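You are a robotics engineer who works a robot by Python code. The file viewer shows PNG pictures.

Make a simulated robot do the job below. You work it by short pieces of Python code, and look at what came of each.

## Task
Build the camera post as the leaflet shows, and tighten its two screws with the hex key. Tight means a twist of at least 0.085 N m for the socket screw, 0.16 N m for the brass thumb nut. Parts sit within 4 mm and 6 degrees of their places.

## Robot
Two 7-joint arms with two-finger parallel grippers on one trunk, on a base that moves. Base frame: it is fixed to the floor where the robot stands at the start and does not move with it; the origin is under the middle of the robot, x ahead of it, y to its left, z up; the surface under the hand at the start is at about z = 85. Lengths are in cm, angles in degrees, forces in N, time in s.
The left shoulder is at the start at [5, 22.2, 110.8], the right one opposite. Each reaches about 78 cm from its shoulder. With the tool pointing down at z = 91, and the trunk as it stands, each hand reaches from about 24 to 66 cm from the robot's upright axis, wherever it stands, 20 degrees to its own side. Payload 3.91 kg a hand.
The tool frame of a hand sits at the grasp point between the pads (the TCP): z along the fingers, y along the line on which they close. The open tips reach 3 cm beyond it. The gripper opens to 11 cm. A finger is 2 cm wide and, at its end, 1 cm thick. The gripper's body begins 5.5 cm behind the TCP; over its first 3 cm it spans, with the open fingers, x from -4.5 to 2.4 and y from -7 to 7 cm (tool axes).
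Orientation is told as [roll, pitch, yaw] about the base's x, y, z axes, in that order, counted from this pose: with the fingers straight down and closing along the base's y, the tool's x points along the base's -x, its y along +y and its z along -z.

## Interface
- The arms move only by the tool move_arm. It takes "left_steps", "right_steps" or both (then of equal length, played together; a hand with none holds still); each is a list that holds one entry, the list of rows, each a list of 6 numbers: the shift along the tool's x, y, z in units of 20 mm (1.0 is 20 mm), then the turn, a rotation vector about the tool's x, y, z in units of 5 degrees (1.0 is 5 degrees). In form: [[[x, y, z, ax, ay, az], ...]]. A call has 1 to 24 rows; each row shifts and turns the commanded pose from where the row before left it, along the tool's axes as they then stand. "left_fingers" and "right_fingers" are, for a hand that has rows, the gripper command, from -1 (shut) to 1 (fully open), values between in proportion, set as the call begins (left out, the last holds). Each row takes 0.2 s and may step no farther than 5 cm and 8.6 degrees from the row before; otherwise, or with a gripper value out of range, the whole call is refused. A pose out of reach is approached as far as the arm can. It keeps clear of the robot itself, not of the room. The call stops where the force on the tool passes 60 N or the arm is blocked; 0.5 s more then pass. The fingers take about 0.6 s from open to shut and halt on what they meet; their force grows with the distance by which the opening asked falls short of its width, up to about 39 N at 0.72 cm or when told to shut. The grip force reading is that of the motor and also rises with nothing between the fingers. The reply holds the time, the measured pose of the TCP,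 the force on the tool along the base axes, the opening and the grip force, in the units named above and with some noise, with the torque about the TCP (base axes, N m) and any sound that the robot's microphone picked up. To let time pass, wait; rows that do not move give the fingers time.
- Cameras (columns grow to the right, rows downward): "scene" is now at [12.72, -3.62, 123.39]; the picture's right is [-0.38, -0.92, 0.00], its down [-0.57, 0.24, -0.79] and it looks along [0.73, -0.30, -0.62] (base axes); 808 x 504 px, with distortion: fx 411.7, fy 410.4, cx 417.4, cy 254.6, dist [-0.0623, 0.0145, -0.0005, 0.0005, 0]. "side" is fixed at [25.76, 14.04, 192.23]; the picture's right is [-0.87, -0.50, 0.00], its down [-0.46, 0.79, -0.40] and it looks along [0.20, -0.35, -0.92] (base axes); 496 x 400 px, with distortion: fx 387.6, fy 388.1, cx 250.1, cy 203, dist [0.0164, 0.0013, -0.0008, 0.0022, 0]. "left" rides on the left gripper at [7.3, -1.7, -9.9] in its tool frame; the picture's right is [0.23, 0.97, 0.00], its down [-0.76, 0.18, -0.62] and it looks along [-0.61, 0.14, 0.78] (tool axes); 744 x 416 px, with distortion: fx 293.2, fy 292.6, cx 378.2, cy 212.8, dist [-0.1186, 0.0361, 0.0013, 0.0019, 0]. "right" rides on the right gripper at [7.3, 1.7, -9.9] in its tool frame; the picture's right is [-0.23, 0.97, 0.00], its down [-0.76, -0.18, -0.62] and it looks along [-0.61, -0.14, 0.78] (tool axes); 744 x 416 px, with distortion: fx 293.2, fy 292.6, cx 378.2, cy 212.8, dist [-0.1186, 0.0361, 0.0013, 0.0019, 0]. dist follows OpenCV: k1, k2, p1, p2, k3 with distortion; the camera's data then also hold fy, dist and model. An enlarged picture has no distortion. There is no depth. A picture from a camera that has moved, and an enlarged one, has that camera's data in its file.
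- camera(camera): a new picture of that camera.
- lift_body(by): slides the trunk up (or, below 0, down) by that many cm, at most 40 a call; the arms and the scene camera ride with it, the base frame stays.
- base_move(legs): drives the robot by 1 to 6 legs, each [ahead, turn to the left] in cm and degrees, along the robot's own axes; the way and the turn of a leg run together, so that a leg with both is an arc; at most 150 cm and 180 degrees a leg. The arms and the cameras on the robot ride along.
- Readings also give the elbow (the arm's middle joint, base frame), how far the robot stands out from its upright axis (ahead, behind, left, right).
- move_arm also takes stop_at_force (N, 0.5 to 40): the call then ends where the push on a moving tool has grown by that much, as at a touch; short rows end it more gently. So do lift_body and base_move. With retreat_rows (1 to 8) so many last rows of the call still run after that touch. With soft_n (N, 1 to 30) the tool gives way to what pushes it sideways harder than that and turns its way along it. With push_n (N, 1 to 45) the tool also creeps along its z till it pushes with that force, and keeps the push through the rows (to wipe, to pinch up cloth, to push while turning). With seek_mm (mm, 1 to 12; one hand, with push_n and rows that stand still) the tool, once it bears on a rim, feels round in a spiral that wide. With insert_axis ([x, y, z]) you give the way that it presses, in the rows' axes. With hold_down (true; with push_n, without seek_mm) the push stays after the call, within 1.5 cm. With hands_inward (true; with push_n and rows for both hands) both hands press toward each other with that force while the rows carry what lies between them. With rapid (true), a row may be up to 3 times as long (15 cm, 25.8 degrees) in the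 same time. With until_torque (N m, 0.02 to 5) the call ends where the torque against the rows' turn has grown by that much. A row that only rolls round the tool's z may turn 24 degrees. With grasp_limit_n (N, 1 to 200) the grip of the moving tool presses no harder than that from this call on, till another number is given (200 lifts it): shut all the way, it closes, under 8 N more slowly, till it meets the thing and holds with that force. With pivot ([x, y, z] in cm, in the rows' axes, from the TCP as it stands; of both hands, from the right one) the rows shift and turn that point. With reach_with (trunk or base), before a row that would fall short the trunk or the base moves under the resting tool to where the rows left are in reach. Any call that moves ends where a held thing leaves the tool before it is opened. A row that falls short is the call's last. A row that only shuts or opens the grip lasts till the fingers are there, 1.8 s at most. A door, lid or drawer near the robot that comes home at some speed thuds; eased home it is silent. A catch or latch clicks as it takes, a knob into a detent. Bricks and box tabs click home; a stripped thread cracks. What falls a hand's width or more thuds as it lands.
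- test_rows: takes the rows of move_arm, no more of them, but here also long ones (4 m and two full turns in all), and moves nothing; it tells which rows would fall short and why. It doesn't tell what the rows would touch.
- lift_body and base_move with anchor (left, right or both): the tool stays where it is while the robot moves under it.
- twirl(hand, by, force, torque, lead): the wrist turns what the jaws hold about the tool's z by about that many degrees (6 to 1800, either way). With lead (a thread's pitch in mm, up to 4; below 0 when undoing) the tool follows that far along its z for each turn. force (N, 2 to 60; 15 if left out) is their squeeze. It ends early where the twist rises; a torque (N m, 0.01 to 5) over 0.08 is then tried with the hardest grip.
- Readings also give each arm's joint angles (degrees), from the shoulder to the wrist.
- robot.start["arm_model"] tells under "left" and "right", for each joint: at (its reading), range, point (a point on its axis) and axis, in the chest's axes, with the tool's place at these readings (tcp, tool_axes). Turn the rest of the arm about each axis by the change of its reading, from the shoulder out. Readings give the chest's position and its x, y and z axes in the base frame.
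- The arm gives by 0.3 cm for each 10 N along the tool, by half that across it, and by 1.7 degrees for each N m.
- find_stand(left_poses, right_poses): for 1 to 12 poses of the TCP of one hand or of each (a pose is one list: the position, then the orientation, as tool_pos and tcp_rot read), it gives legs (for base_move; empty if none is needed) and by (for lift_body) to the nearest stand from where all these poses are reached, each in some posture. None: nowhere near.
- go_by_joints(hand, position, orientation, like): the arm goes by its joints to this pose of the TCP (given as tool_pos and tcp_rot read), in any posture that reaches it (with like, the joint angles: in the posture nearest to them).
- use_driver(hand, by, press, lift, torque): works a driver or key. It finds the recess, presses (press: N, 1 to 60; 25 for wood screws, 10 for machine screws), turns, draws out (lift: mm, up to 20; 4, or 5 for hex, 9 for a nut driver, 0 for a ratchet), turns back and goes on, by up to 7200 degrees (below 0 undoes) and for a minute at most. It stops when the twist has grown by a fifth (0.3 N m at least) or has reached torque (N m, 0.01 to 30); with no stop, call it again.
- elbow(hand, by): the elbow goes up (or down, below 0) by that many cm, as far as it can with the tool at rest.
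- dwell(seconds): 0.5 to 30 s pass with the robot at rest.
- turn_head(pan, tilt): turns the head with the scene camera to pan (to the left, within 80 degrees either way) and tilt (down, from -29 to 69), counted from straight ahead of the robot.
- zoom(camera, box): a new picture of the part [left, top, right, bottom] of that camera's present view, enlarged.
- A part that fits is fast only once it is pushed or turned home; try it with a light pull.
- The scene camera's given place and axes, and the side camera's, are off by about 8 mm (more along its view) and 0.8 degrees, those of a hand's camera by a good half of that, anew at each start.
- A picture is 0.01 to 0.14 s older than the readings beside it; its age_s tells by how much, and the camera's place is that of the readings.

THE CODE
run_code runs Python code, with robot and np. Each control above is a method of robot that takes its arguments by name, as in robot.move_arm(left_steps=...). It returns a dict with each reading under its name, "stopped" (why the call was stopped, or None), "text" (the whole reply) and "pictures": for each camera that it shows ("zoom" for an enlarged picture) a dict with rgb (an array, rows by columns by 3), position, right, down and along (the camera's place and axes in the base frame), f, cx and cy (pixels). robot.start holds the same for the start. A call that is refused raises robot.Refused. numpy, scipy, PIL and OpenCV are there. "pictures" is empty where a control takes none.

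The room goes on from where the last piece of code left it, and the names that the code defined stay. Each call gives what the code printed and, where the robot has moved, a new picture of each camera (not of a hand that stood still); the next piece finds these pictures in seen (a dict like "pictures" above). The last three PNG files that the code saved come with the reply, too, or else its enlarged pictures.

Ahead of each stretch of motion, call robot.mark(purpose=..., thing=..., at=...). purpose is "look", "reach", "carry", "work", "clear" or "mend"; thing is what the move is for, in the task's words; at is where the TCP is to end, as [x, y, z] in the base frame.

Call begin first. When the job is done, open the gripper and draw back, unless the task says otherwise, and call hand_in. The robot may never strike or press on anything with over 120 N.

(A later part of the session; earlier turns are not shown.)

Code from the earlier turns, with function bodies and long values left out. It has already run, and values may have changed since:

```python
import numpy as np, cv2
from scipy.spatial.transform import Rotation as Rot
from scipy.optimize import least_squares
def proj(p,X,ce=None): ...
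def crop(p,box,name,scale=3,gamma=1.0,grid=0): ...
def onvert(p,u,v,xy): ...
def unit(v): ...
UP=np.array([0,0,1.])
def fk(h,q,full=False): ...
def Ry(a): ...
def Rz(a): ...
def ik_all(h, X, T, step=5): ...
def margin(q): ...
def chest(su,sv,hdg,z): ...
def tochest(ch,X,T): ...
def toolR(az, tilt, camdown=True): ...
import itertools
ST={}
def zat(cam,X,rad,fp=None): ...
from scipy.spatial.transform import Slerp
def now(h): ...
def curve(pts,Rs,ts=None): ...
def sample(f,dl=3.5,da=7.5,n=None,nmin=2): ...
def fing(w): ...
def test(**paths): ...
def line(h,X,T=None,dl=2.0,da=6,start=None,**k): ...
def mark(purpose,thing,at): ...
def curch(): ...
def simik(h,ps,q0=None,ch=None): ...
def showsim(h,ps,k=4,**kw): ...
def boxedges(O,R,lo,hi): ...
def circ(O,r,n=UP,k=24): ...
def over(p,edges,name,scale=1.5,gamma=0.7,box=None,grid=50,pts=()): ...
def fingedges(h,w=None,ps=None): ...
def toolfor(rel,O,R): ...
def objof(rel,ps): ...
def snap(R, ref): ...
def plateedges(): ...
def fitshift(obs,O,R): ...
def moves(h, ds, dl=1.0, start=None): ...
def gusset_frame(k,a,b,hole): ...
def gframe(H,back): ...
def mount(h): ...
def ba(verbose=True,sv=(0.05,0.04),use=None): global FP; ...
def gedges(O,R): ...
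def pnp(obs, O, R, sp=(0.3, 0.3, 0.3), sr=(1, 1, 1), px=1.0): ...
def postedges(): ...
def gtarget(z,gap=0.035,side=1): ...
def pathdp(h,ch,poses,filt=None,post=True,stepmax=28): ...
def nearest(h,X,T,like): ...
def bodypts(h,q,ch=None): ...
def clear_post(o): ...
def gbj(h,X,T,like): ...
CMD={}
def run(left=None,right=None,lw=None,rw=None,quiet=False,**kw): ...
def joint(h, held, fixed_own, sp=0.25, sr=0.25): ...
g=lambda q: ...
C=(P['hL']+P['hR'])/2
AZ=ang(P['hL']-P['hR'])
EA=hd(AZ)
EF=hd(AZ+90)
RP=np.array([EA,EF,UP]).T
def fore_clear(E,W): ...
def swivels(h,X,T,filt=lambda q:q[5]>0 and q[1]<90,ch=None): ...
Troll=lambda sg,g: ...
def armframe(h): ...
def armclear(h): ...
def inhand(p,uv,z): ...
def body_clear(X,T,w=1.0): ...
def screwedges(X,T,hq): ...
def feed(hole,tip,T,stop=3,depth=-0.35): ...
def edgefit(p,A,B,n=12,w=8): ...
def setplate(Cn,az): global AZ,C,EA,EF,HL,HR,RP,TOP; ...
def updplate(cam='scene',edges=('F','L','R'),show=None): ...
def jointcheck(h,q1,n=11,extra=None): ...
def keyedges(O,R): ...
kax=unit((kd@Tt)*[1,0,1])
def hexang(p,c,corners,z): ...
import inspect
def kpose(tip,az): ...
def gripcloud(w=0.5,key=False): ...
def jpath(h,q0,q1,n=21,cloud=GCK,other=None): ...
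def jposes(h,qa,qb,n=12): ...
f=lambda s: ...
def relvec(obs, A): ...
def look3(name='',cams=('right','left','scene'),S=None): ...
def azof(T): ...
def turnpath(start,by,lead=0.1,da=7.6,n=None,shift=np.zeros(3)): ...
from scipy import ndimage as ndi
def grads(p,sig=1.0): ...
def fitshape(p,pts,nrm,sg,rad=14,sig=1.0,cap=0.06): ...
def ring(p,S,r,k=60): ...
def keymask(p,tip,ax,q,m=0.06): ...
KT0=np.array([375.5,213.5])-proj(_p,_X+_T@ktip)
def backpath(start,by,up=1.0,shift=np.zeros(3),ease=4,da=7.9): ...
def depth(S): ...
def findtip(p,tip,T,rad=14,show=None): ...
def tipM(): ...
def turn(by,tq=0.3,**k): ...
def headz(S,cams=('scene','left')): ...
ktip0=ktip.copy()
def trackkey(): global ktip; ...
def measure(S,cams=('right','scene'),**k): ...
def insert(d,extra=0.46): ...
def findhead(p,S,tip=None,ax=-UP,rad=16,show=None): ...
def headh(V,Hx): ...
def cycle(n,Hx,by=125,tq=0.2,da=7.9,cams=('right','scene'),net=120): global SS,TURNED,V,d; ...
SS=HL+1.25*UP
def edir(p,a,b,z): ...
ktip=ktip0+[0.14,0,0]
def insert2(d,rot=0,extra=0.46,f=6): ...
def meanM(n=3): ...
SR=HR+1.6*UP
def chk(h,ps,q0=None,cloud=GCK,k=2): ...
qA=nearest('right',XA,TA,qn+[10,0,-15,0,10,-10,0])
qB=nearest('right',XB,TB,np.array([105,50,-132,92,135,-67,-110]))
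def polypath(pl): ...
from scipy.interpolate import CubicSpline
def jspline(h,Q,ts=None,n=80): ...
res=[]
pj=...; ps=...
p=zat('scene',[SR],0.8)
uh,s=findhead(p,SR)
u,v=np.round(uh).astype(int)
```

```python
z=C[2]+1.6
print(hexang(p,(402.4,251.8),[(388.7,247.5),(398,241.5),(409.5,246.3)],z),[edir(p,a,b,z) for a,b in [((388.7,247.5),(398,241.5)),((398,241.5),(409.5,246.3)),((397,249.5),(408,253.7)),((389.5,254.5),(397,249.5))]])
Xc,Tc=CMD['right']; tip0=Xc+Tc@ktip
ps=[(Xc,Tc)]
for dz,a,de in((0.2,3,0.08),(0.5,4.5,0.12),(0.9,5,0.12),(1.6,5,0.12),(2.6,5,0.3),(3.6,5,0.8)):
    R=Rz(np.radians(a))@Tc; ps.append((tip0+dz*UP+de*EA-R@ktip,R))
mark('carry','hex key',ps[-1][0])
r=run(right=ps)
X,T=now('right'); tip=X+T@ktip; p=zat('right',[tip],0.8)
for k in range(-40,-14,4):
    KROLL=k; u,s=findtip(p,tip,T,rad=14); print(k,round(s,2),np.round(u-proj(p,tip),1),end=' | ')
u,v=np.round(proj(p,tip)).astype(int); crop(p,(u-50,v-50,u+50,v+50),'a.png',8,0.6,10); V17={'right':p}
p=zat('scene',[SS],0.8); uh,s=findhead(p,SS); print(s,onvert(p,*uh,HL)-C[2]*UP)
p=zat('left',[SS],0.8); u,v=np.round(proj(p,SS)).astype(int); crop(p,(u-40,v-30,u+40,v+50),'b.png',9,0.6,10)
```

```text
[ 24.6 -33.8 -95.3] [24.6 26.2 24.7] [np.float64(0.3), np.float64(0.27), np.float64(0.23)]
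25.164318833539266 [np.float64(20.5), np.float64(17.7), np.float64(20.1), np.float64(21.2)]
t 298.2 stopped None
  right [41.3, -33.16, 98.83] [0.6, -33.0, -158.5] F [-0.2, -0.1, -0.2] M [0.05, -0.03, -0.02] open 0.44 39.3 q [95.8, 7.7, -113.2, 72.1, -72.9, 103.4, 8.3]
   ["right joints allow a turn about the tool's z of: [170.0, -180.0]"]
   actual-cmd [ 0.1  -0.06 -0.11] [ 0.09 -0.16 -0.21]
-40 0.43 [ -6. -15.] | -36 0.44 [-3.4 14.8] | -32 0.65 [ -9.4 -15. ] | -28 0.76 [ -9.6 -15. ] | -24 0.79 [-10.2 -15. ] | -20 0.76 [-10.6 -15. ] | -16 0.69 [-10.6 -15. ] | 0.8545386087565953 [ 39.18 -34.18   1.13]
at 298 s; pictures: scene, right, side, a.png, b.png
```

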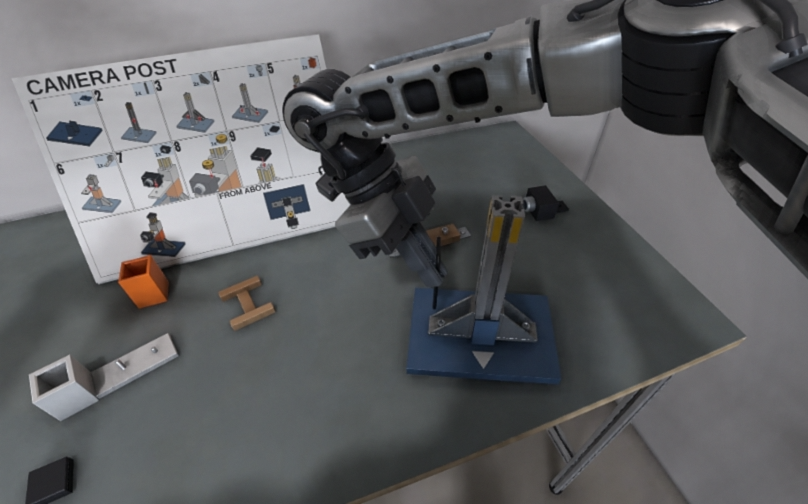

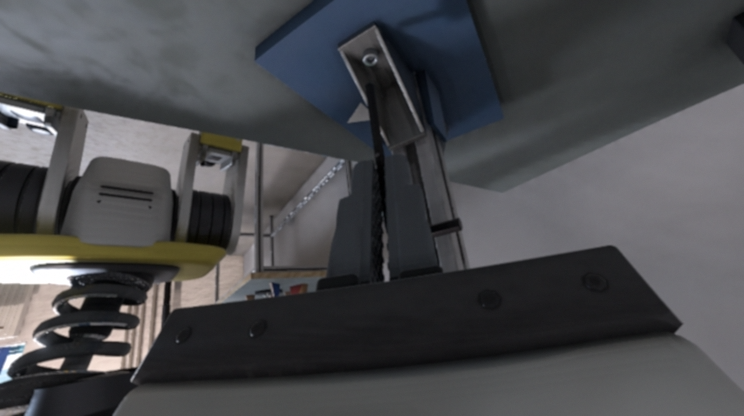

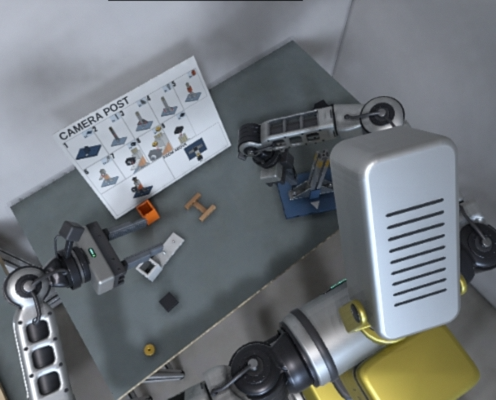

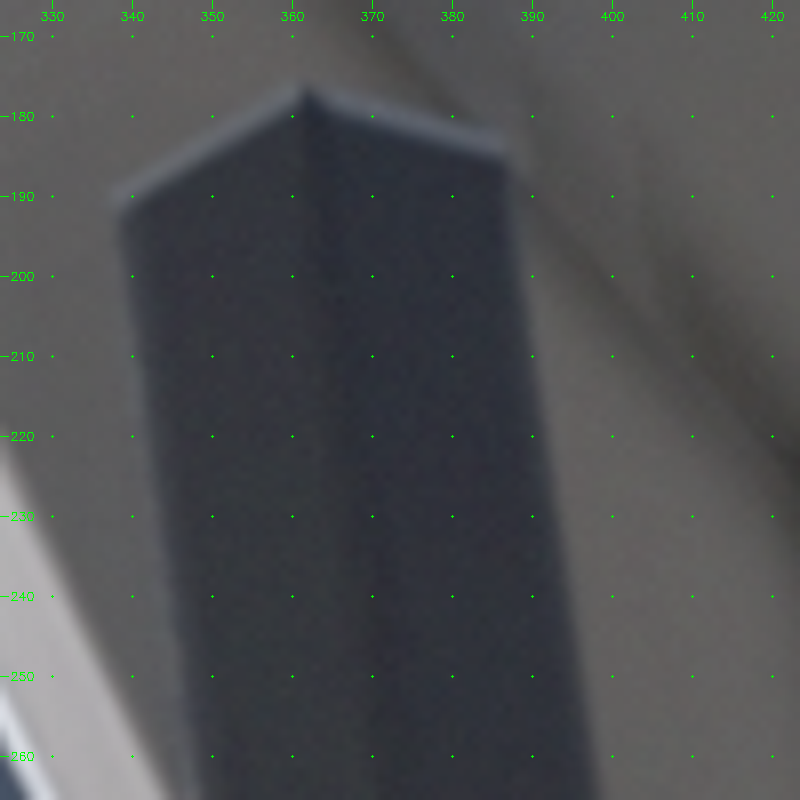

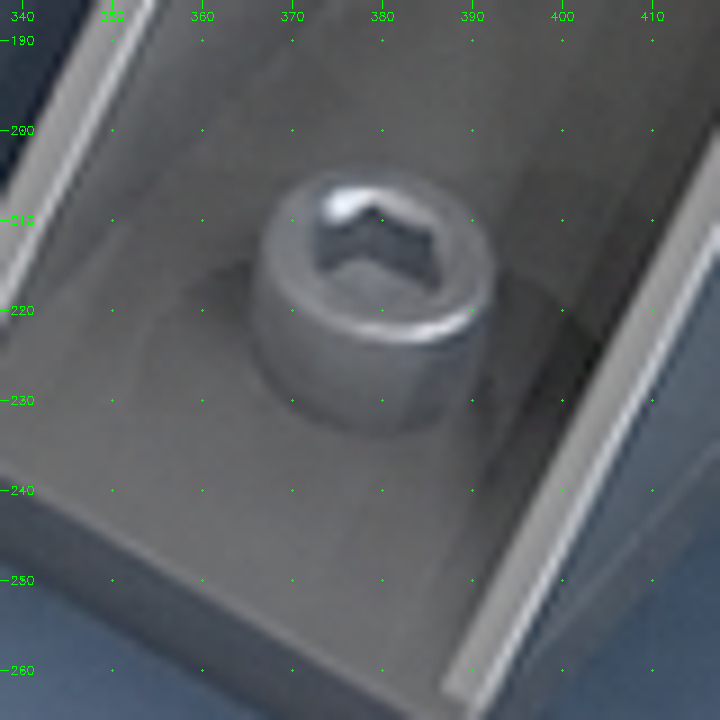

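```python
KROLL=-24
X,T=now('right')
for i in range(4):
    tip=X+T@ktip; p=zat('right',[tip],0.8); ut,st=findtip(p,tip,T,rad=24); slip=ut-proj(p,tip)-KT0-[0,2.0]
    J=np.array([(proj(p,tip+0.1*T[:,i])-proj(p,tip))/0.1 for i in(0,1)]).T; ktip=ktip+np.r_[np.linalg.solve(J,slip),0]
print(ktip,ktip-ktip0,st)
tip=X+T@ktip; ktop=ktip-9.2*kax
E=[(tip,X+T@(ktip-8.6*kax))]
for c,sc in(('scene',1.6),('left',1.6)):
    p=zat(c,[tip,X+T@ktop],1.2); V17[c]=p; over(p,E+fingedges('right'),c+'.png',scale=sc,gamma=0.55,grid=20)
p=zat('right',[tip,X+T@(ktip-5*kax)],0.5); V17['r2']=p; over(p,E,'right.png',scale=1.6,gamma=0.5,grid=20)
```

```text
[ 3.2  -0.05  7.74] [ 0.23 -0.07  0.  ] 0.8238205745326959
at 298 s; pictures: scene.png, left.png, right.png
```

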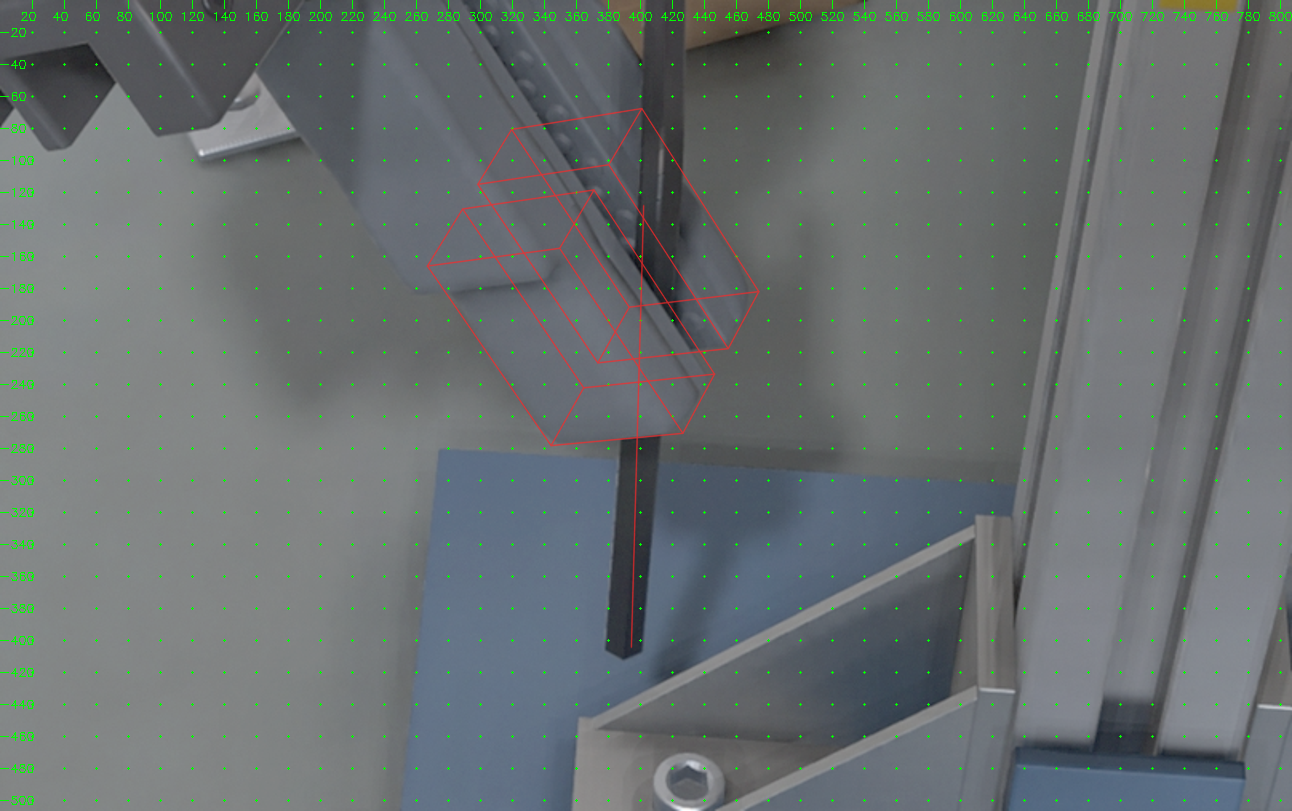

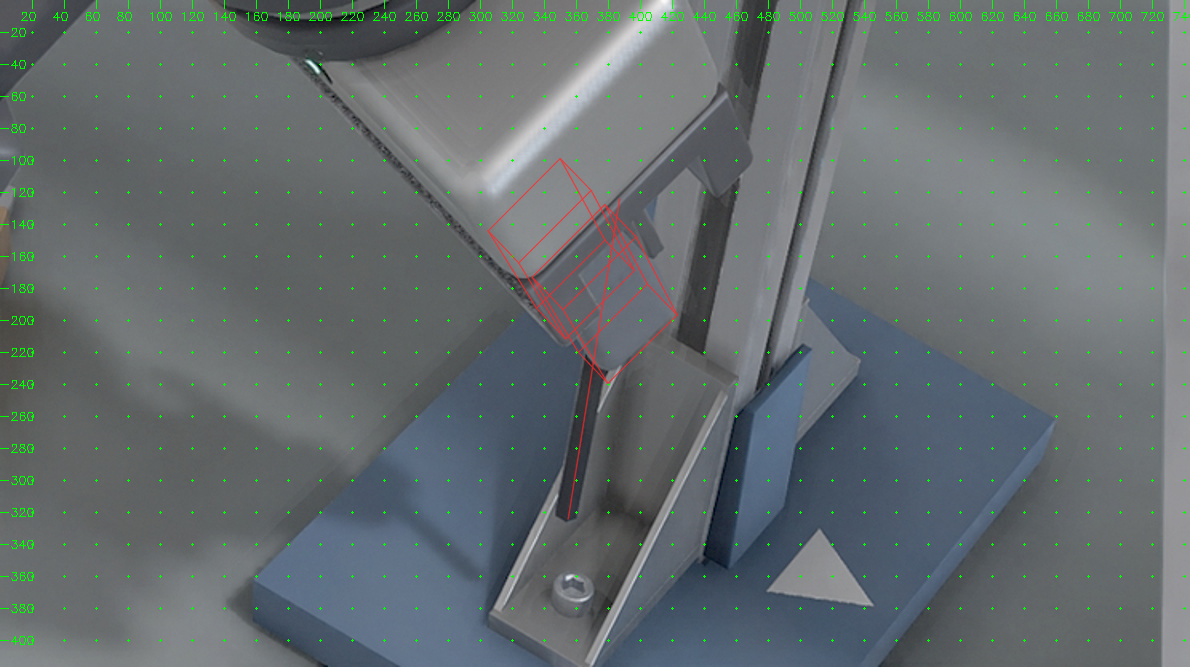

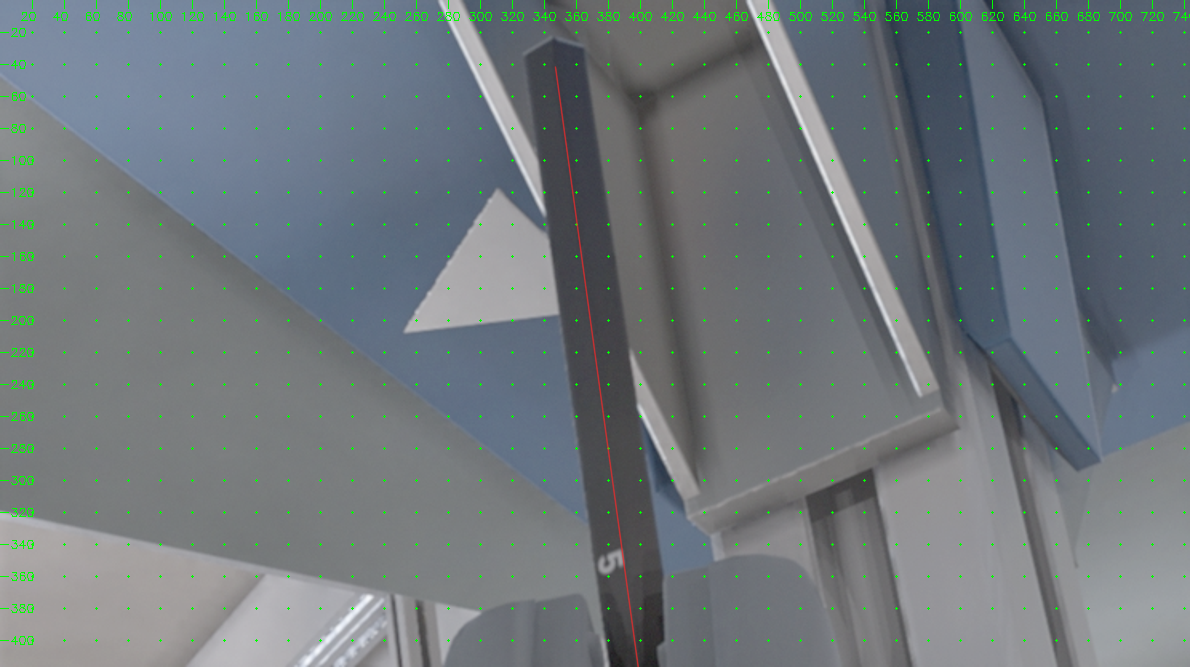

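```python
def centre(p,v,u0,hw):
    g=ndi.gaussian_filter(np.asarray(p['rgb']).astype(float).mean(2),(2,0.6)); row=g[int(v),int(u0-hw):int(u0+hw)+1]; dg=np.gradient(row)
    def pk(a):
        i=np.argmax(a[1:-1])+1; return i+0.5*(a[i-1]-a[i+1])/(a[i-1]-2*a[i]+a[i+1])
    l,r_=pk(-dg),pk(dg); return int(u0-hw)+(l+r_)/2,r_-l
LN={'scene':[(centre(V17['scene'],v,u,18),v) for v,u in((285,399),(310,397),(340,395),(370,393),(395,391))],
    'r2':[(centre(V17['r2'],v,u,30),v) for v,u in((70,350),(110,356),(180,366),(280,381),(320,388))]}
print(LN)
crop(V17['scene'],(370,0,460,190),'a.png',5,0.5,10)
```

```text
{'scene': [((np.float64(399.3288616933056), np.float64(24.63960049684451)), 285), ((np.float64(397.2452073773737), np.float64(24.149426977015604)), 310), ((np.float64(394.9861279172011), np.float64(23.840290605088153)), 340), ((np.float64(392.4579498914997), np.float64(23.566187149590295)), 370), ((np.float64(390.5478275027528), np.float64(23.26560142750723)), 395)], 'r2': [((np.float64(345.7077700565536), np.float64(49.81164152556678)), 70), ((np.float64(331.99881922904547), np.float64(-10.444760400628713)), 110), ((np.float64(367.1332102318351), np.float64(40.16079365559272)), 180), ((np.float64(386.01333229177106), np.float64(49.38126534919413)), 280), ((np.float64(387.7947763187863), np.float64(41.35536254674084)), 320)]}
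at 298 s; pictures: a.png
```

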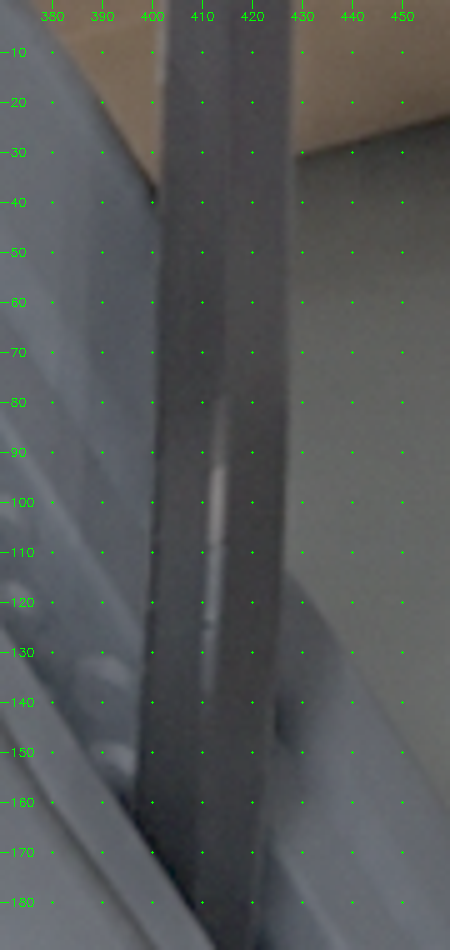

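```python
X,T=now('right')
def dline(p,A,B,uv):
    a,b=proj(p,A),proj(p,B); d_=unit(b-a); return (np.array(uv)-a)@[d_[1],-d_[0]]
def f(x):
    kt=x[:3]; ka=unit([np.tan(np.radians(x[3])),np.tan(np.radians(x[4])),1]); A=X+T@kt; B=X+T@(kt-8*ka); o=x[5:7]; r_=[]
    r_+=list(proj(V17['scene'],A)+o-[390,403.5])
    r_+=[dline(V17['scene'],A,B,np.array(uv)-o) for uv in((410.3,150),(399.3,285),(395,340),(390.5,395))]
    r_+=list(proj(V17['r2'],A)-proj(V17['r2'],X+T@ktip))
    r_+=[dline(V17['r2'],A,B,uv) for uv in((349.5,70),(370,200),(391,340))]
    return np.r_[r_,o/1.5,(kt[2]-7.7)/0.15]
s=least_squares(f,np.r_[ktip,32,0,0,0]); print(s.x,np.round(s.fun,1))
```

```text
[ 3.22 -0.05  7.66 33.87 -0.51 -1.31  1.03] [ 0.1 -0.5 -0.1  0.2  0.1  0.3 -0.9 -0.1 -0.6  0.2 -0.  -0.9  0.7 -0.2]
at 298 s; pictures: none, as the robot has not moved
```

```python
ktip=s.x[:3].copy(); kax=unit([np.tan(np.radians(33.87)),np.tan(np.radians(-0.5)),1]); ktip0=ktip.copy()
def kpose(tip,az):
    T=toolR(az,33.87); T=Rot.align_vectors([-UP],[T@kax])[0].as_matrix()@T; return tip-T@ktip,T
GCK=gripcloud(0.5,True)
SR=HR+1.65*UP
qA=np.array(ST['right_joint angles'],float)
XB,TB=kpose(SR+4*UP-2.2*EF-1.5*EA,277); qB=nearest('right',XB,TB,np.array([100,55,-120,90,128,-75,-105])); print(np.round(qB))
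Q=[]
for s_,j5,j6 in ((0,qA[4],qA[5]),(.28,-32,52),(.5,0,0),(.72,52,-45),(1,qB[4],qB[5])):
    q=qA+s_*(qB-qA); q[4]=j5; q[5]=j6; q[6]=qA[6]+(qB[6]-qA[6])*(j5-qA[4])/(qB[4]-qA[4]); Q.append(q)
pj=jspline('right',Q,[0,.28,.5,.72,1],n=80)
X0,T0=CMD['right']; e0=X0-pj[0][0]; r0=Rot.from_matrix(T0@pj[0][1].T).as_rotvec(); print(e0,np.degrees(r0))
pj=[(X+e0*(1-i/80)+UP*2.5*np.sin(np.pi*i/80)**0.5,Rot.from_rotvec(r0*(1-i/80)).as_matrix()@T) for i,(X,T) in enumerate(pj)]
Xh,Th=kpose(SR+1.0*UP,267)
fe=curve([pj[-1][0],Xh+2.3*UP,Xh],[pj[-1][1],Th,Th],[0,0.75,1]); pj+=[fe(s_) for s_ in np.linspace(0,1,13)[1:]]
ps=sample(polypath(pj),3.6,7.8); print(len(ps))
o,qe=chk('right',ps,k=2); print(o.min(0))
print([np.round((X+T@ktip-C)@RP,1).tolist() for X,T in ps[:5]+ps[-7:]])
pc=[kpose(SR+1.0*UP,a) for a in (237,207,177)]
print(test(right=[ps[i] for i in np.round(np.linspace(0,len(ps)-1,21)).astype(int)]+pc))
```

```text
[ 103.   55. -120.   87.  133.  -80. -107.]
[-0.07  0.05 -0.03] [-0.18  0.1   0.19]
39
   0 [  98    7 -117   72  -70  101    8] err 0.0 tcp [ 41. -33.  99.] E [ 26. -41. 125.] post 3.4 fore 12.5 zmin 90.8
   2 [  99    9 -117   73  -62   95    4] err 0.0 tcp [ 42. -31.  99.] E [ 26. -42. 126.] post 5.3 fore 12.9 zmin 90.8
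   4 [  97   14 -111   74  -58   88    0] err 0.0 tcp [ 43. -29.  99.] E [ 24. -43. 124.] post 6.2 fore 12.3 zmin 91.5
   6 [  94   18 -105   76  -54   79   -2] err 0.0 tcp [ 45. -27. 100.] E [ 23. -45. 123.] post 7.4 fore 11.8 zmin 93.4
   8 [  91   22 -100   76  -51   69   -3] err 0.0 tcp [ 48. -26. 102.] E [ 22. -46. 122.] post 8.2 fore 11.6 zmin 96.3
   10 [ 89  25 -96  77 -50  58  -3] err 0.0 tcp [ 52. -26. 104.] E [ 20. -47. 121.] post 9.2 fore 11.7 zmin 99.9
   12 [ 87  28 -93  78 -51  45  -1] err 0.0 tcp [ 55. -28. 107.] E [ 19. -48. 120.] post 10.4 fore 11.8 zmin 103.5
   14 [ 87  30 -93  79 -54  32   4] err 0.0 tcp [ 59. -32. 109.] E [ 18. -49. 120.] post 11.1 fore 12.2 zmin 106.1
   16 [ 92  33 -99  80 -60  17  16] err 0.0 tcp [ 61. -37. 111.] E [ 17. -50. 122.] post 11.2 fore 13.1 zmin 108.2
   18 [ 110   28 -130   81  -57   -6   36] err 0.0 tcp [ 62. -42. 112.] E [ 17. -48. 130.] post 11.3 fore 14.5 zmin 108.9
   20 [ 118   23 -146   82  -21  -16   19] err 0.0 tcp [ 61. -49. 112.] E [ 18. -46. 133.] post 11.4 fore 14.9 zmin 108.8
   22 [ 118   27 -145   82   19  -21  -17] err 0.0 tcp [ 58. -54. 111.] E [ 17. -47. 133.] post 11.8 fore 15.1 zmin 107.7
   24 [ 115   33 -138   83   49  -31  -46] err 0.0 tcp [ 54. -58. 108.] E [ 15. -49. 131.] post 12.5 fore 15.4 zmin 104.5
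   26 [ 110   40 -129   84   65  -45  -64] err 0.0 tcp [ 49. -60. 104.] E [ 12. -51. 129.] post 13.0 fore 15.8 zmin 100.1
   28 [ 107   44 -124   85   78  -56  -75] err 0.0 tcp [ 44. -59. 101.] E [ 11. -52. 127.] post 11.8 fore 16.3 zmin 95.5
   30 [ 106   47 -122   85   92  -64  -84] err 0.0 tcp [ 39. -57.  99.] E [  9. -53. 127.] post 10.4 fore 16.9 zmin 92.2
   32 [ 104   50 -120   86  106  -71  -92] err 0.0 tcp [ 36. -53.  99.] E [  8. -53. 126.] post 9.0 fore 17.5 zmin 90.6
   34 [ 102   53 -117   87  118  -77  -99] err 0.0 tcp [ 33. -49.  99.] E [  6. -53. 125.] post 6.8 fore 18.1 zmin 90.9
   36 [  99   56 -114   88  130  -81 -104] err 0.0 tcp [ 31. -45. 100.] E [  5. -54. 124.] post 3.6 fore 18.1 zmin 92.1
   38 [  97   60 -116   96  128  -70  -95] err 0.0 tcp [ 31. -43.  97.] E [  3. -54. 123.] post 2.3 fore 15.4 zmin 89.2
[ 2.34 11.63 89.17  0.  ]
[[6.4, 0.0, 4.3], [7.2, 0.7, 4.4], [9.2, 1.9, 4.4], [11.5, 3.0, 4.5], [13.9, 3.8, 5.0], [-11.1, -13.9, 4.2], [-10.3, -10.6, 4.1], [-9.3, -7.5, 4.4], [-8.1, -4.6, 5.1], [-6.8, -1.9, 5.5], [-5.7, -0.3, 4.0], [-5.5, 0.0, 2.7]]
every row is in reach
at 298 s; pictures: scene, side
```

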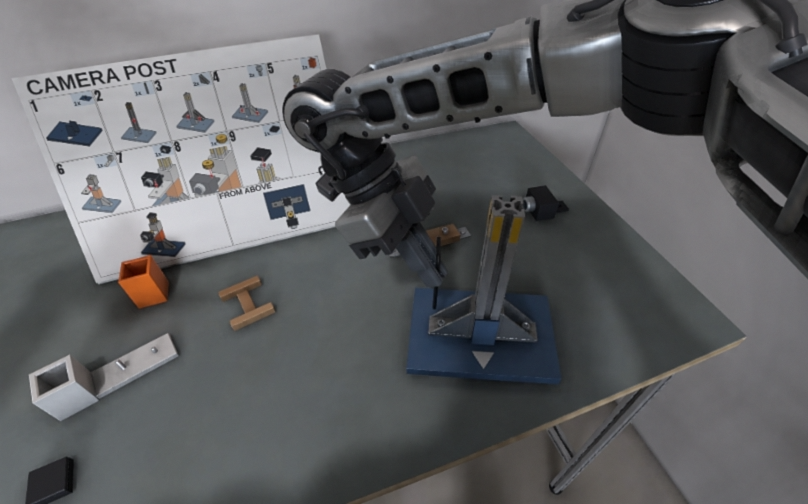

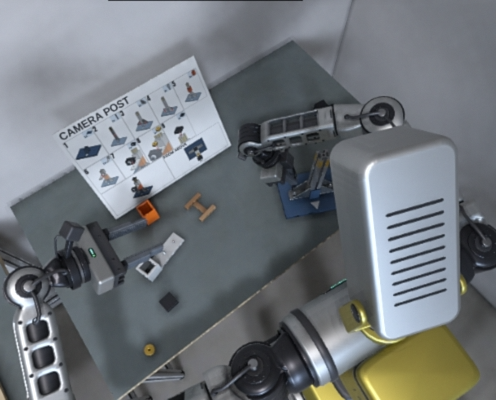

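```python
Q=[]
for s_,j5,j6,l in ((0,qA[4],qA[5],0),(.28,-32,52,3),(.5,-5,0,2),(.72,50,-45,3.5),(1,qB[4],qB[5],0)):
    q=qA+s_*(qB-qA); q[0]+=l; q[4]=j5; q[5]=j6; q[6]=qA[6]+(qB[6]-qA[6])*(j5-qA[4])/(qB[4]-qA[4]); Q.append(q)
pj=jspline('right',Q,[0,.28,.5,.72,1],n=80)
e0=X0-pj[0][0]; r0=Rot.from_matrix(T0@pj[0][1].T).as_rotvec()
pj=[(X+e0*max(0,1-i/20)+UP*1.2*(np.sin(np.pi*i/22) if i<22 else (np.sin(np.pi*(80-i)/22) if i>58 else 0)),Rot.from_rotvec(r0*max(0,1-i/20)).as_matrix()@T) for i,(X,T) in enumerate(pj)]
ps=sample(polypath(pj),3.6,7.8)
pe=sample(curve([pj[-1][0],Xh+2.5*UP,Xh],[pj[-1][1],Th,Th],[0,0.75,1]),1.5,5)
ps=ps+pe[1:]; print(len(ps))
o,qe=chk('right',ps,k=2); print(o.min(0))
print([np.round((X+T@ktip-C)@RP,1).tolist() for X,T in ps[:5]+ps[-12:]])
```

```text
43
   0 [  98    7 -117   72  -70  101    8] err 0.0 tcp [ 41. -33.  99.] E [ 26. -41. 125.] post 3.4 fore 12.5 zmin 90.8
   2 [  99    9 -117   73  -63   95    4] err 0.0 tcp [ 42. -31.  99.] E [ 26. -42. 126.] post 5.4 fore 13.0 zmin 91.0
   4 [  98   14 -111   74  -58   88    0] err 0.0 tcp [ 43. -29. 100.] E [ 24. -43. 125.] post 6.4 fore 13.1 zmin 92.3
   6 [  95   18 -105   75  -54   80   -2] err 0.0 tcp [ 46. -27. 101.] E [ 23. -45. 124.] post 7.9 fore 12.9 zmin 94.4
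   8 [  92   21 -100   76  -52   69   -4] err 0.0 tcp [ 49. -26. 103.] E [ 22. -46. 122.] post 8.7 fore 12.4 zmin 97.0
   10 [ 89  24 -96  76 -52  57  -4] err 0.0 tcp [ 53. -27. 104.] E [ 20. -47. 121.] post 9.7 fore 11.9 zmin 99.9
   12 [ 87  27 -93  77 -53  44  -3] err 0.0 tcp [ 56. -29. 106.] E [ 19. -48. 120.] post 10.8 fore 11.7 zmin 103.2
   14 [ 87  30 -93  78 -56  30   2] err 0.0 tcp [ 59. -32. 109.] E [ 18. -49. 120.] post 10.8 fore 11.8 zmin 105.6
   16 [ 91  32 -99  79 -62  15  13] err 0.0 tcp [ 61. -37. 111.] E [ 17. -50. 122.] post 10.7 fore 12.5 zmin 107.6
   18 [ 109   28 -129   80  -55   -9   30] err 0.0 tcp [ 62. -43. 112.] E [ 18. -48. 129.] post 10.6 fore 14.0 zmin 108.6
   20 [ 116   25 -143   81  -22  -19   15] err 0.0 tcp [ 61. -49. 113.] E [ 18. -47. 132.] post 10.9 fore 14.7 zmin 109.1
   22 [ 117   27 -143   82   11  -23  -12] err 0.0 tcp [ 58. -55. 112.] E [ 17. -47. 133.] post 11.7 fore 15.3 zmin 108.7
   24 [ 116   32 -139   82   41  -31  -39] err 0.0 tcp [ 54. -59. 110.] E [ 15. -49. 132.] post 12.8 fore 15.9 zmin 106.5
   26 [ 112   39 -130   83   60  -43  -60] err 0.0 tcp [ 50. -61. 106.] E [ 12. -51. 129.] post 13.8 fore 16.6 zmin 102.7
   28 [ 109   44 -124   84   75  -54  -73] err 0.0 tcp [ 45. -60. 104.] E [ 11. -52. 128.] post 12.8 fore 17.4 zmin 98.3
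   30 [ 108   47 -122   85   90  -62  -82] err 0.0 tcp [ 41. -58. 101.] E [  9. -52. 127.] post 11.2 fore 18.0 zmin 94.6
   32 [ 106   50 -120   86  103  -69  -90] err 0.0 tcp [ 37. -54. 100.] E [  8. -53. 127.] post 9.8 fore 18.2 zmin 92.1
   34 [ 103   53 -118   86  115  -75  -97] err 0.0 tcp [ 34. -50.  99.] E [  7. -53. 125.] post 7.6 fore 18.3 zmin 91.1
   36 [ 100   55 -115   87  127  -80 -104] err 0.0 tcp [ 32. -47. 100.] E [  6. -54. 124.] post 4.4 fore 18.4 zmin 91.8
   38 [  99   56 -114   89  130  -80 -104] err 0.0 tcp [ 31. -45. 100.] E [  5. -54. 124.] post 3.5 fore 18.0 zmin 92.1
   40 [  99   59 -115   95  129  -73  -96] err 0.0 tcp [ 31. -44.  99.] E [  3. -54. 123.] post 2.5 fore 16.2 zmin 90.8
   42 [  97   60 -116   96  128  -70  -95] err 0.0 tcp [ 31. -43.  97.] E [  3. -54. 123.] post 2.3 fore 15.4 zmin 89.2
[ 2.34 11.73 89.17  0.  ]
[[6.4, 0.0, 4.3], [7.2, 0.6, 4.3], [9.3, 1.7, 4.5], [11.7, 2.6, 5.1], [14.1, 3.2, 5.9], [-11.3, -19.6, 6.8], [-11.0, -16.2, 5.7], [-10.5, -12.8, 5.0], [-9.6, -9.5, 4.6], [-8.6, -6.4, 4.8], [-7.5, -3.4, 5.3], [-7.0, -2.2, 5.7], [-6.7, -1.8, 5.5], [-6.2, -0.9, 5.1], [-5.7, -0.3, 4.2], [-5.5, -0.0, 3.2], [-5.5, 0.0, 2.7]]
at 298 s; pictures: none, as the robot has not moved
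```

```python
def mkloop(j5a,j5m,j5b,a6,b6):
    Q=[]
    for s_,j5,j6,l in ((0,qA[4],qA[5],0),(.28,j5a,a6,3),(.5,j5m,0,2),(.72,j5b,-b6,3.5),(1,qB[4],qB[5],0)):
        q=qA+s_*(qB-qA); q[0]+=l; q[4]=j5; q[5]=j6; q[6]=qA[6]+(qB[6]-qA[6])*(j5-qA[4])/(qB[4]-qA[4]); Q.append(q)
    pj=jspline('right',Q,[0,.28,.5,.72,1],n=80)
    e0=X0-pj[0][0]; r0=Rot.from_matrix(T0@pj[0][1].T).as_rotvec()
    pj=[(X+e0*max(0,1-i/20)+UP*1.2*(np.sin(np.pi*i/22) if i<22 else (np.sin(np.pi*(80-i)/22) if i>58 else 0)),Rot.from_rotvec(r0*max(0,1-i/20)).as_matrix()@T) for i,(X,T) in enumerate(pj)]
    return sample(polypath(pj),3.8,7.9)
for a in ((-32,-5,50,52,45),(-25,-15,30,52,45),(-20,-15,20,50,50),(-15,-5,30,50,50),(-10,0,30,45,50),(-30,-25,10,50,50),(-20,-20,30,45,50)):
    ps=mkloop(*a); o=simik('right',ps); qs=np.array([x[0] for x in o]); oo,_=chk('right',ps,k=0)
    print(a,len(ps),'J3min',qs[:,2].min().round(),'max step',np.abs(np.diff(qs,axis=0)).max().round(),np.round(qs[-1]),oo.min(0)[:3].round(1),oo[:,3].max().round(1))
```

```text
(-32, -5, 50, 52, 45) 38 J3min -144.0 max step 19.0 [  99.   56. -114.   87.  130.  -82. -106.] [ 3.4 11.7 90.8] 0.0
(-25, -15, 30, 52, 45) 41 J3min -139.0 max step 16.0 [  98.   56. -112.   87.  129.  -82. -105.] [ 3.4 11.8 90.8] 0.0
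(-20, -15, 20, 50, 50) 43 J3min -138.0 max step 17.0 [  96.   56. -110.   87.  128.  -83. -104.] [ 3.4 11.6 90.6] 0.0
(-15, -5, 30, 50, 50) 42 J3min -141.0 max step 15.0 [  97.   56. -110.   87.  128.  -83. -105.] [ 3.4 11.4 90.8] 0.0
(-10, 0, 30, 45, 50) 42 J3min -142.0 max step 15.0 [  97.   56. -110.   87.  128.  -83. -105.] [ 3.4 11.1 90.7] 0.0
(-30, -25, 10, 50, 50) 43 J3min -135.0 max step 18.0 [  96.   57. -109.   87.  128.  -83. -104.] [ 3.4 11.8 90.6] 0.0
(-20, -20, 30, 45, 50) 42 J3min -138.0 max step 16.0 [  97.   56. -111.   87.  128.  -83. -105.] [ 3.4 11.5 90.7] 0.0
at 298 s; pictures: none, as the robot has not moved
```

```python
ps=mkloop(-25,-15,30,52,45)
pe=sample(curve([ps[-1][0],Xh+2.5*UP,Xh],[ps[-1][1],Th,Th],[0,0.75,1]),1.5,5)
ps=ps+pe[1:]; print(len(ps))
mark('carry','hex key',Xh)
r=run(right=ps[:24]); armclear('right')
if not r['stopped']:
    r=run(right=ps[23:]); armclear('right')
V18=look3(cams=('right','scene'))
X,T=now('right'); tip=X+T@ktip
p=zat('right',[tip,SR],0.8); over(p,[],'a.png',scale=1.6,gamma=0.55,pts=[tip,SR]); V18['r2']=p
```

```text
46
t 303.4 stopped None
  right [58.74, -56.26, 114.53] [-71.0, 49.0, 81.0] F [0.7, -0.2, -0.2] M [0.01, 0.03, -0.03] open 0.45 38.5 q [67.2, 36.8, -59.5, 81.3, -162.0, 38.8, 90.7]
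   ["right joints allow a turn about the tool's z of: [120.0, -280.0]"]
   actual-cmd [ 0.   -0.09 -0.02] [ 0.29 -0.21 -0.31]
  elbow [ 13.36 -50.11 113.05] forearm axis to post 13.1
t 308.2 stopped None
  right [30.97, -43.12, 97.37] [0.3, -34.0, 86.7] F [1.4, -0.1, -0.1] M [-0.02, 0.0, -0.02] open 0.43 38.7 q [50.6, 57.2, -52.9, 96.0, -75.9, 91.9, 95.6]
   ["right joints allow a turn about the tool's z of: [80.0, -270.0]"]
   actual-cmd [ 0.05 -0.04 -0.05] [-0.05 -0.21 -0.2 ]
  elbow [  1.64 -52.1  111.52] forearm axis to post 15.4
at 308 s; pictures: scene, right, side, right.png, scene.png, a.png
```

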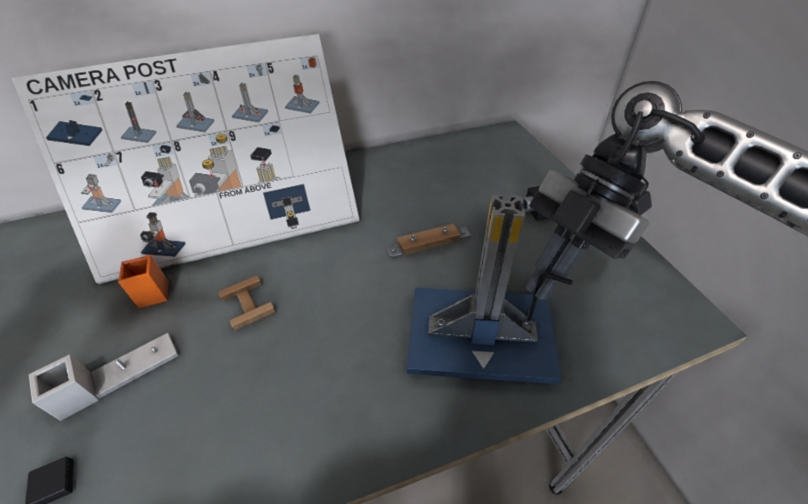

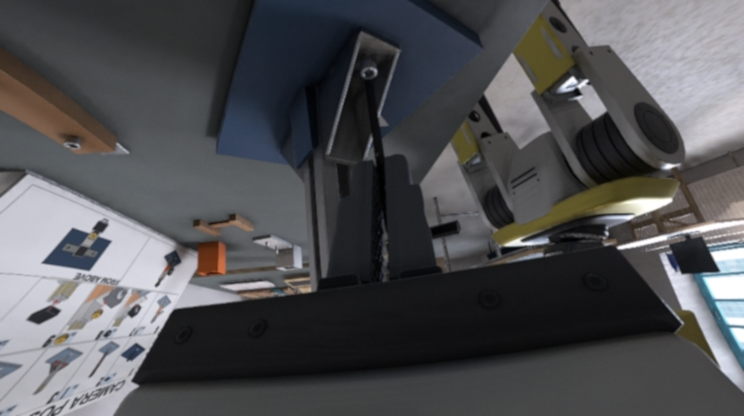

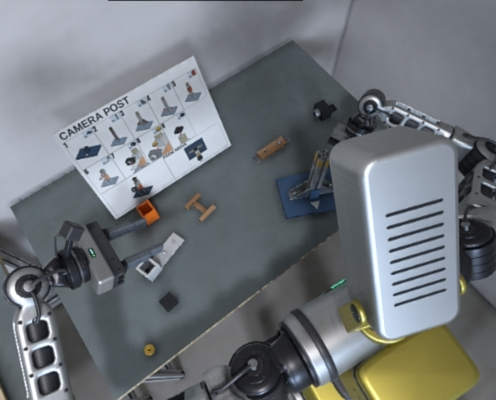

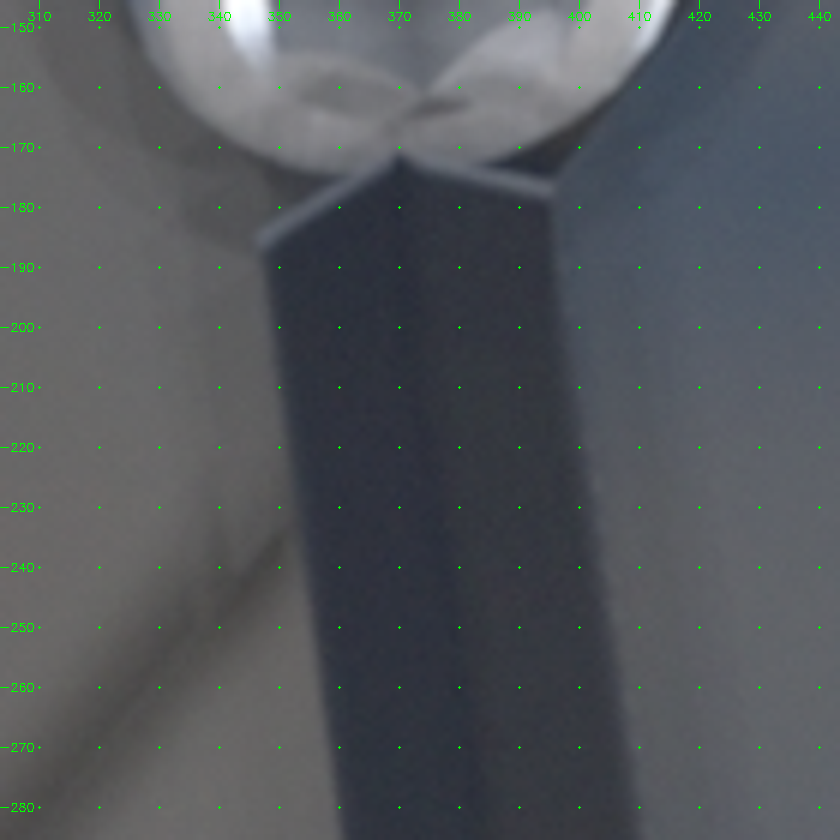

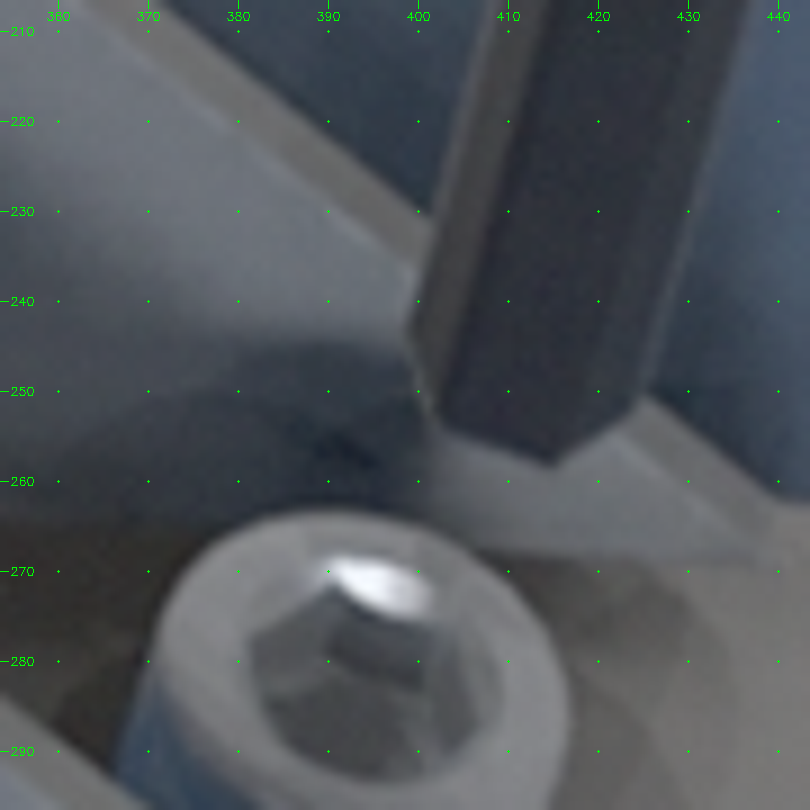

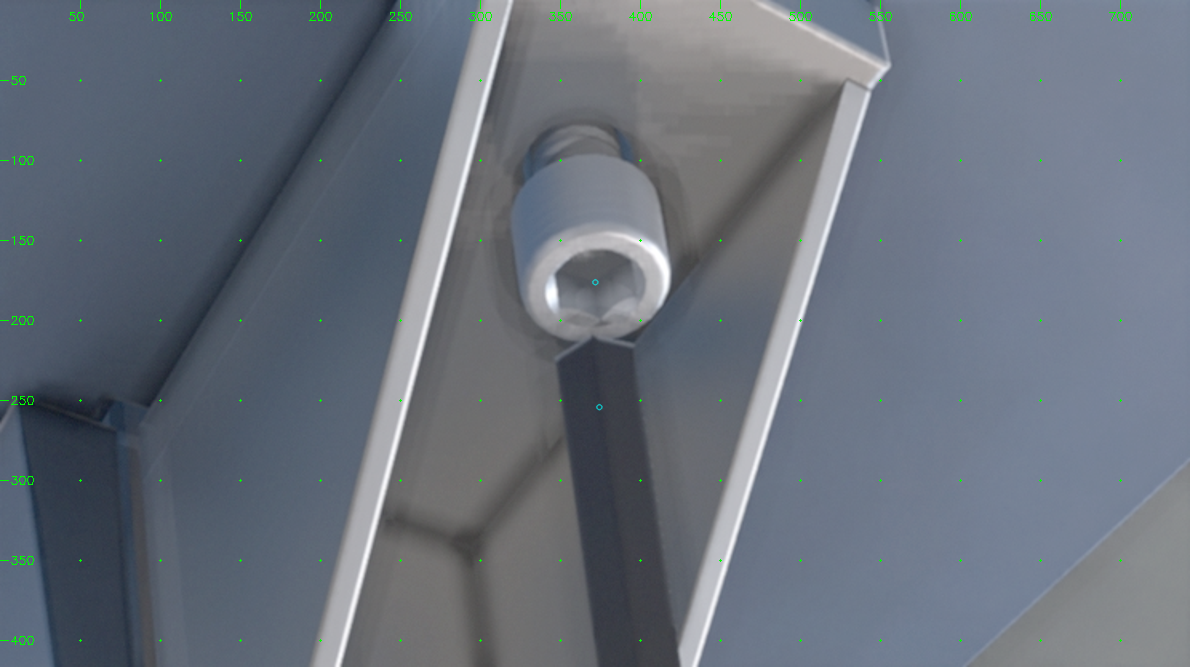

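```python
X,T=now('right'); tip=X+T@ktip; ktop=ktip-9.2*kax
p=zat('scene',[tip,X+T@ktop],1.2); V18['s2']=p; over(p,[(tip,X+T@(ktip-8.6*kax))]+fingedges('right'),'a.png',scale=1.6,gamma=0.5,grid=20)
p=zat('right',[tip,X+T@(ktip-5*kax)],0.6); V18['r3']=p; over(p,[(tip,X+T@(ktip-8.6*kax))],'b.png',scale=1.6,gamma=0.5,grid=20)
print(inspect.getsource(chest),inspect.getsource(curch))
def best7(ch,phi):
    out=[]
    Xk,Tk=kpose(SR-0.4*UP,AZ+180+phi)
    for q,E,W in ik_all('right',*tochest(ch,Xk,Tk),step=10):
        if q[5]>0 and q[1]<110 and q[6]>0: out.append((margin(q),np.round(q).astype(int),(ch[0]+ch[1]@E)[2].round()))
    return max(out,key=lambda t:t[0]) if out else None
c0=curch()
for name,dx,dy,dth,dz in (('now',0,0,0,0),('down10',0,0,0,-10),('down20',0,0,0,-20),('back8',-8,0,0,0),('back14',-14,0,0,0),('left20',0,0,20,0),('left35',0,0,35,0),('back8 left15',-8,0,15,0),('back10 down10',-10,0,0,-10),('right20',0,0,-20,0)):
    ch=(c0[0]+c0[1]@[dx,dy,dz],Rz(np.radians(dth))@c0[1]); print(name,best7(ch,85),best7(ch,-41))
```

```text
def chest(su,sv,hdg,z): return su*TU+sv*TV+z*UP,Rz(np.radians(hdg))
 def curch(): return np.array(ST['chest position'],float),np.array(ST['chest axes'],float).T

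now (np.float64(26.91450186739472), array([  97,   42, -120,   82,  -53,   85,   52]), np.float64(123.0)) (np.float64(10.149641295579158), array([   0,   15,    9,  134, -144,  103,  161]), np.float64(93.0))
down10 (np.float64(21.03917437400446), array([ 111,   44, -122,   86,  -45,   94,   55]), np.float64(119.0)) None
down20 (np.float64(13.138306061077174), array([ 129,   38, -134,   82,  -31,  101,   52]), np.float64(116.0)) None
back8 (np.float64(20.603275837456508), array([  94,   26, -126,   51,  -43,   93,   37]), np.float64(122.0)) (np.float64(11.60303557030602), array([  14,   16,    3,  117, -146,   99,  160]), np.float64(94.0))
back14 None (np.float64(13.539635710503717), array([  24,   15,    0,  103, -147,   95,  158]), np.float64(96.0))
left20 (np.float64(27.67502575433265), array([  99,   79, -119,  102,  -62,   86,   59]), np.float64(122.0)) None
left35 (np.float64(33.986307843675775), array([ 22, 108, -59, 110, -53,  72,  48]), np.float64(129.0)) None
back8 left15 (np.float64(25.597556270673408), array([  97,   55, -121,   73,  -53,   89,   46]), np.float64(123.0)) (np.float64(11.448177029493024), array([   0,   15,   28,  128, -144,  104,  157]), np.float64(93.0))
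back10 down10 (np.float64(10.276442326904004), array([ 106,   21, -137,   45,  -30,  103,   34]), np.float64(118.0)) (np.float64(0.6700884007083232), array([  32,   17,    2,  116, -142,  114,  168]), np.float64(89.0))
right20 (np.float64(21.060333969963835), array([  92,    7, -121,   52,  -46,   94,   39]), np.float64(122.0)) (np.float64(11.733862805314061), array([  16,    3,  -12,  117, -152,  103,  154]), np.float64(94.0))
at 308 s; pictures: a.png, b.png
```

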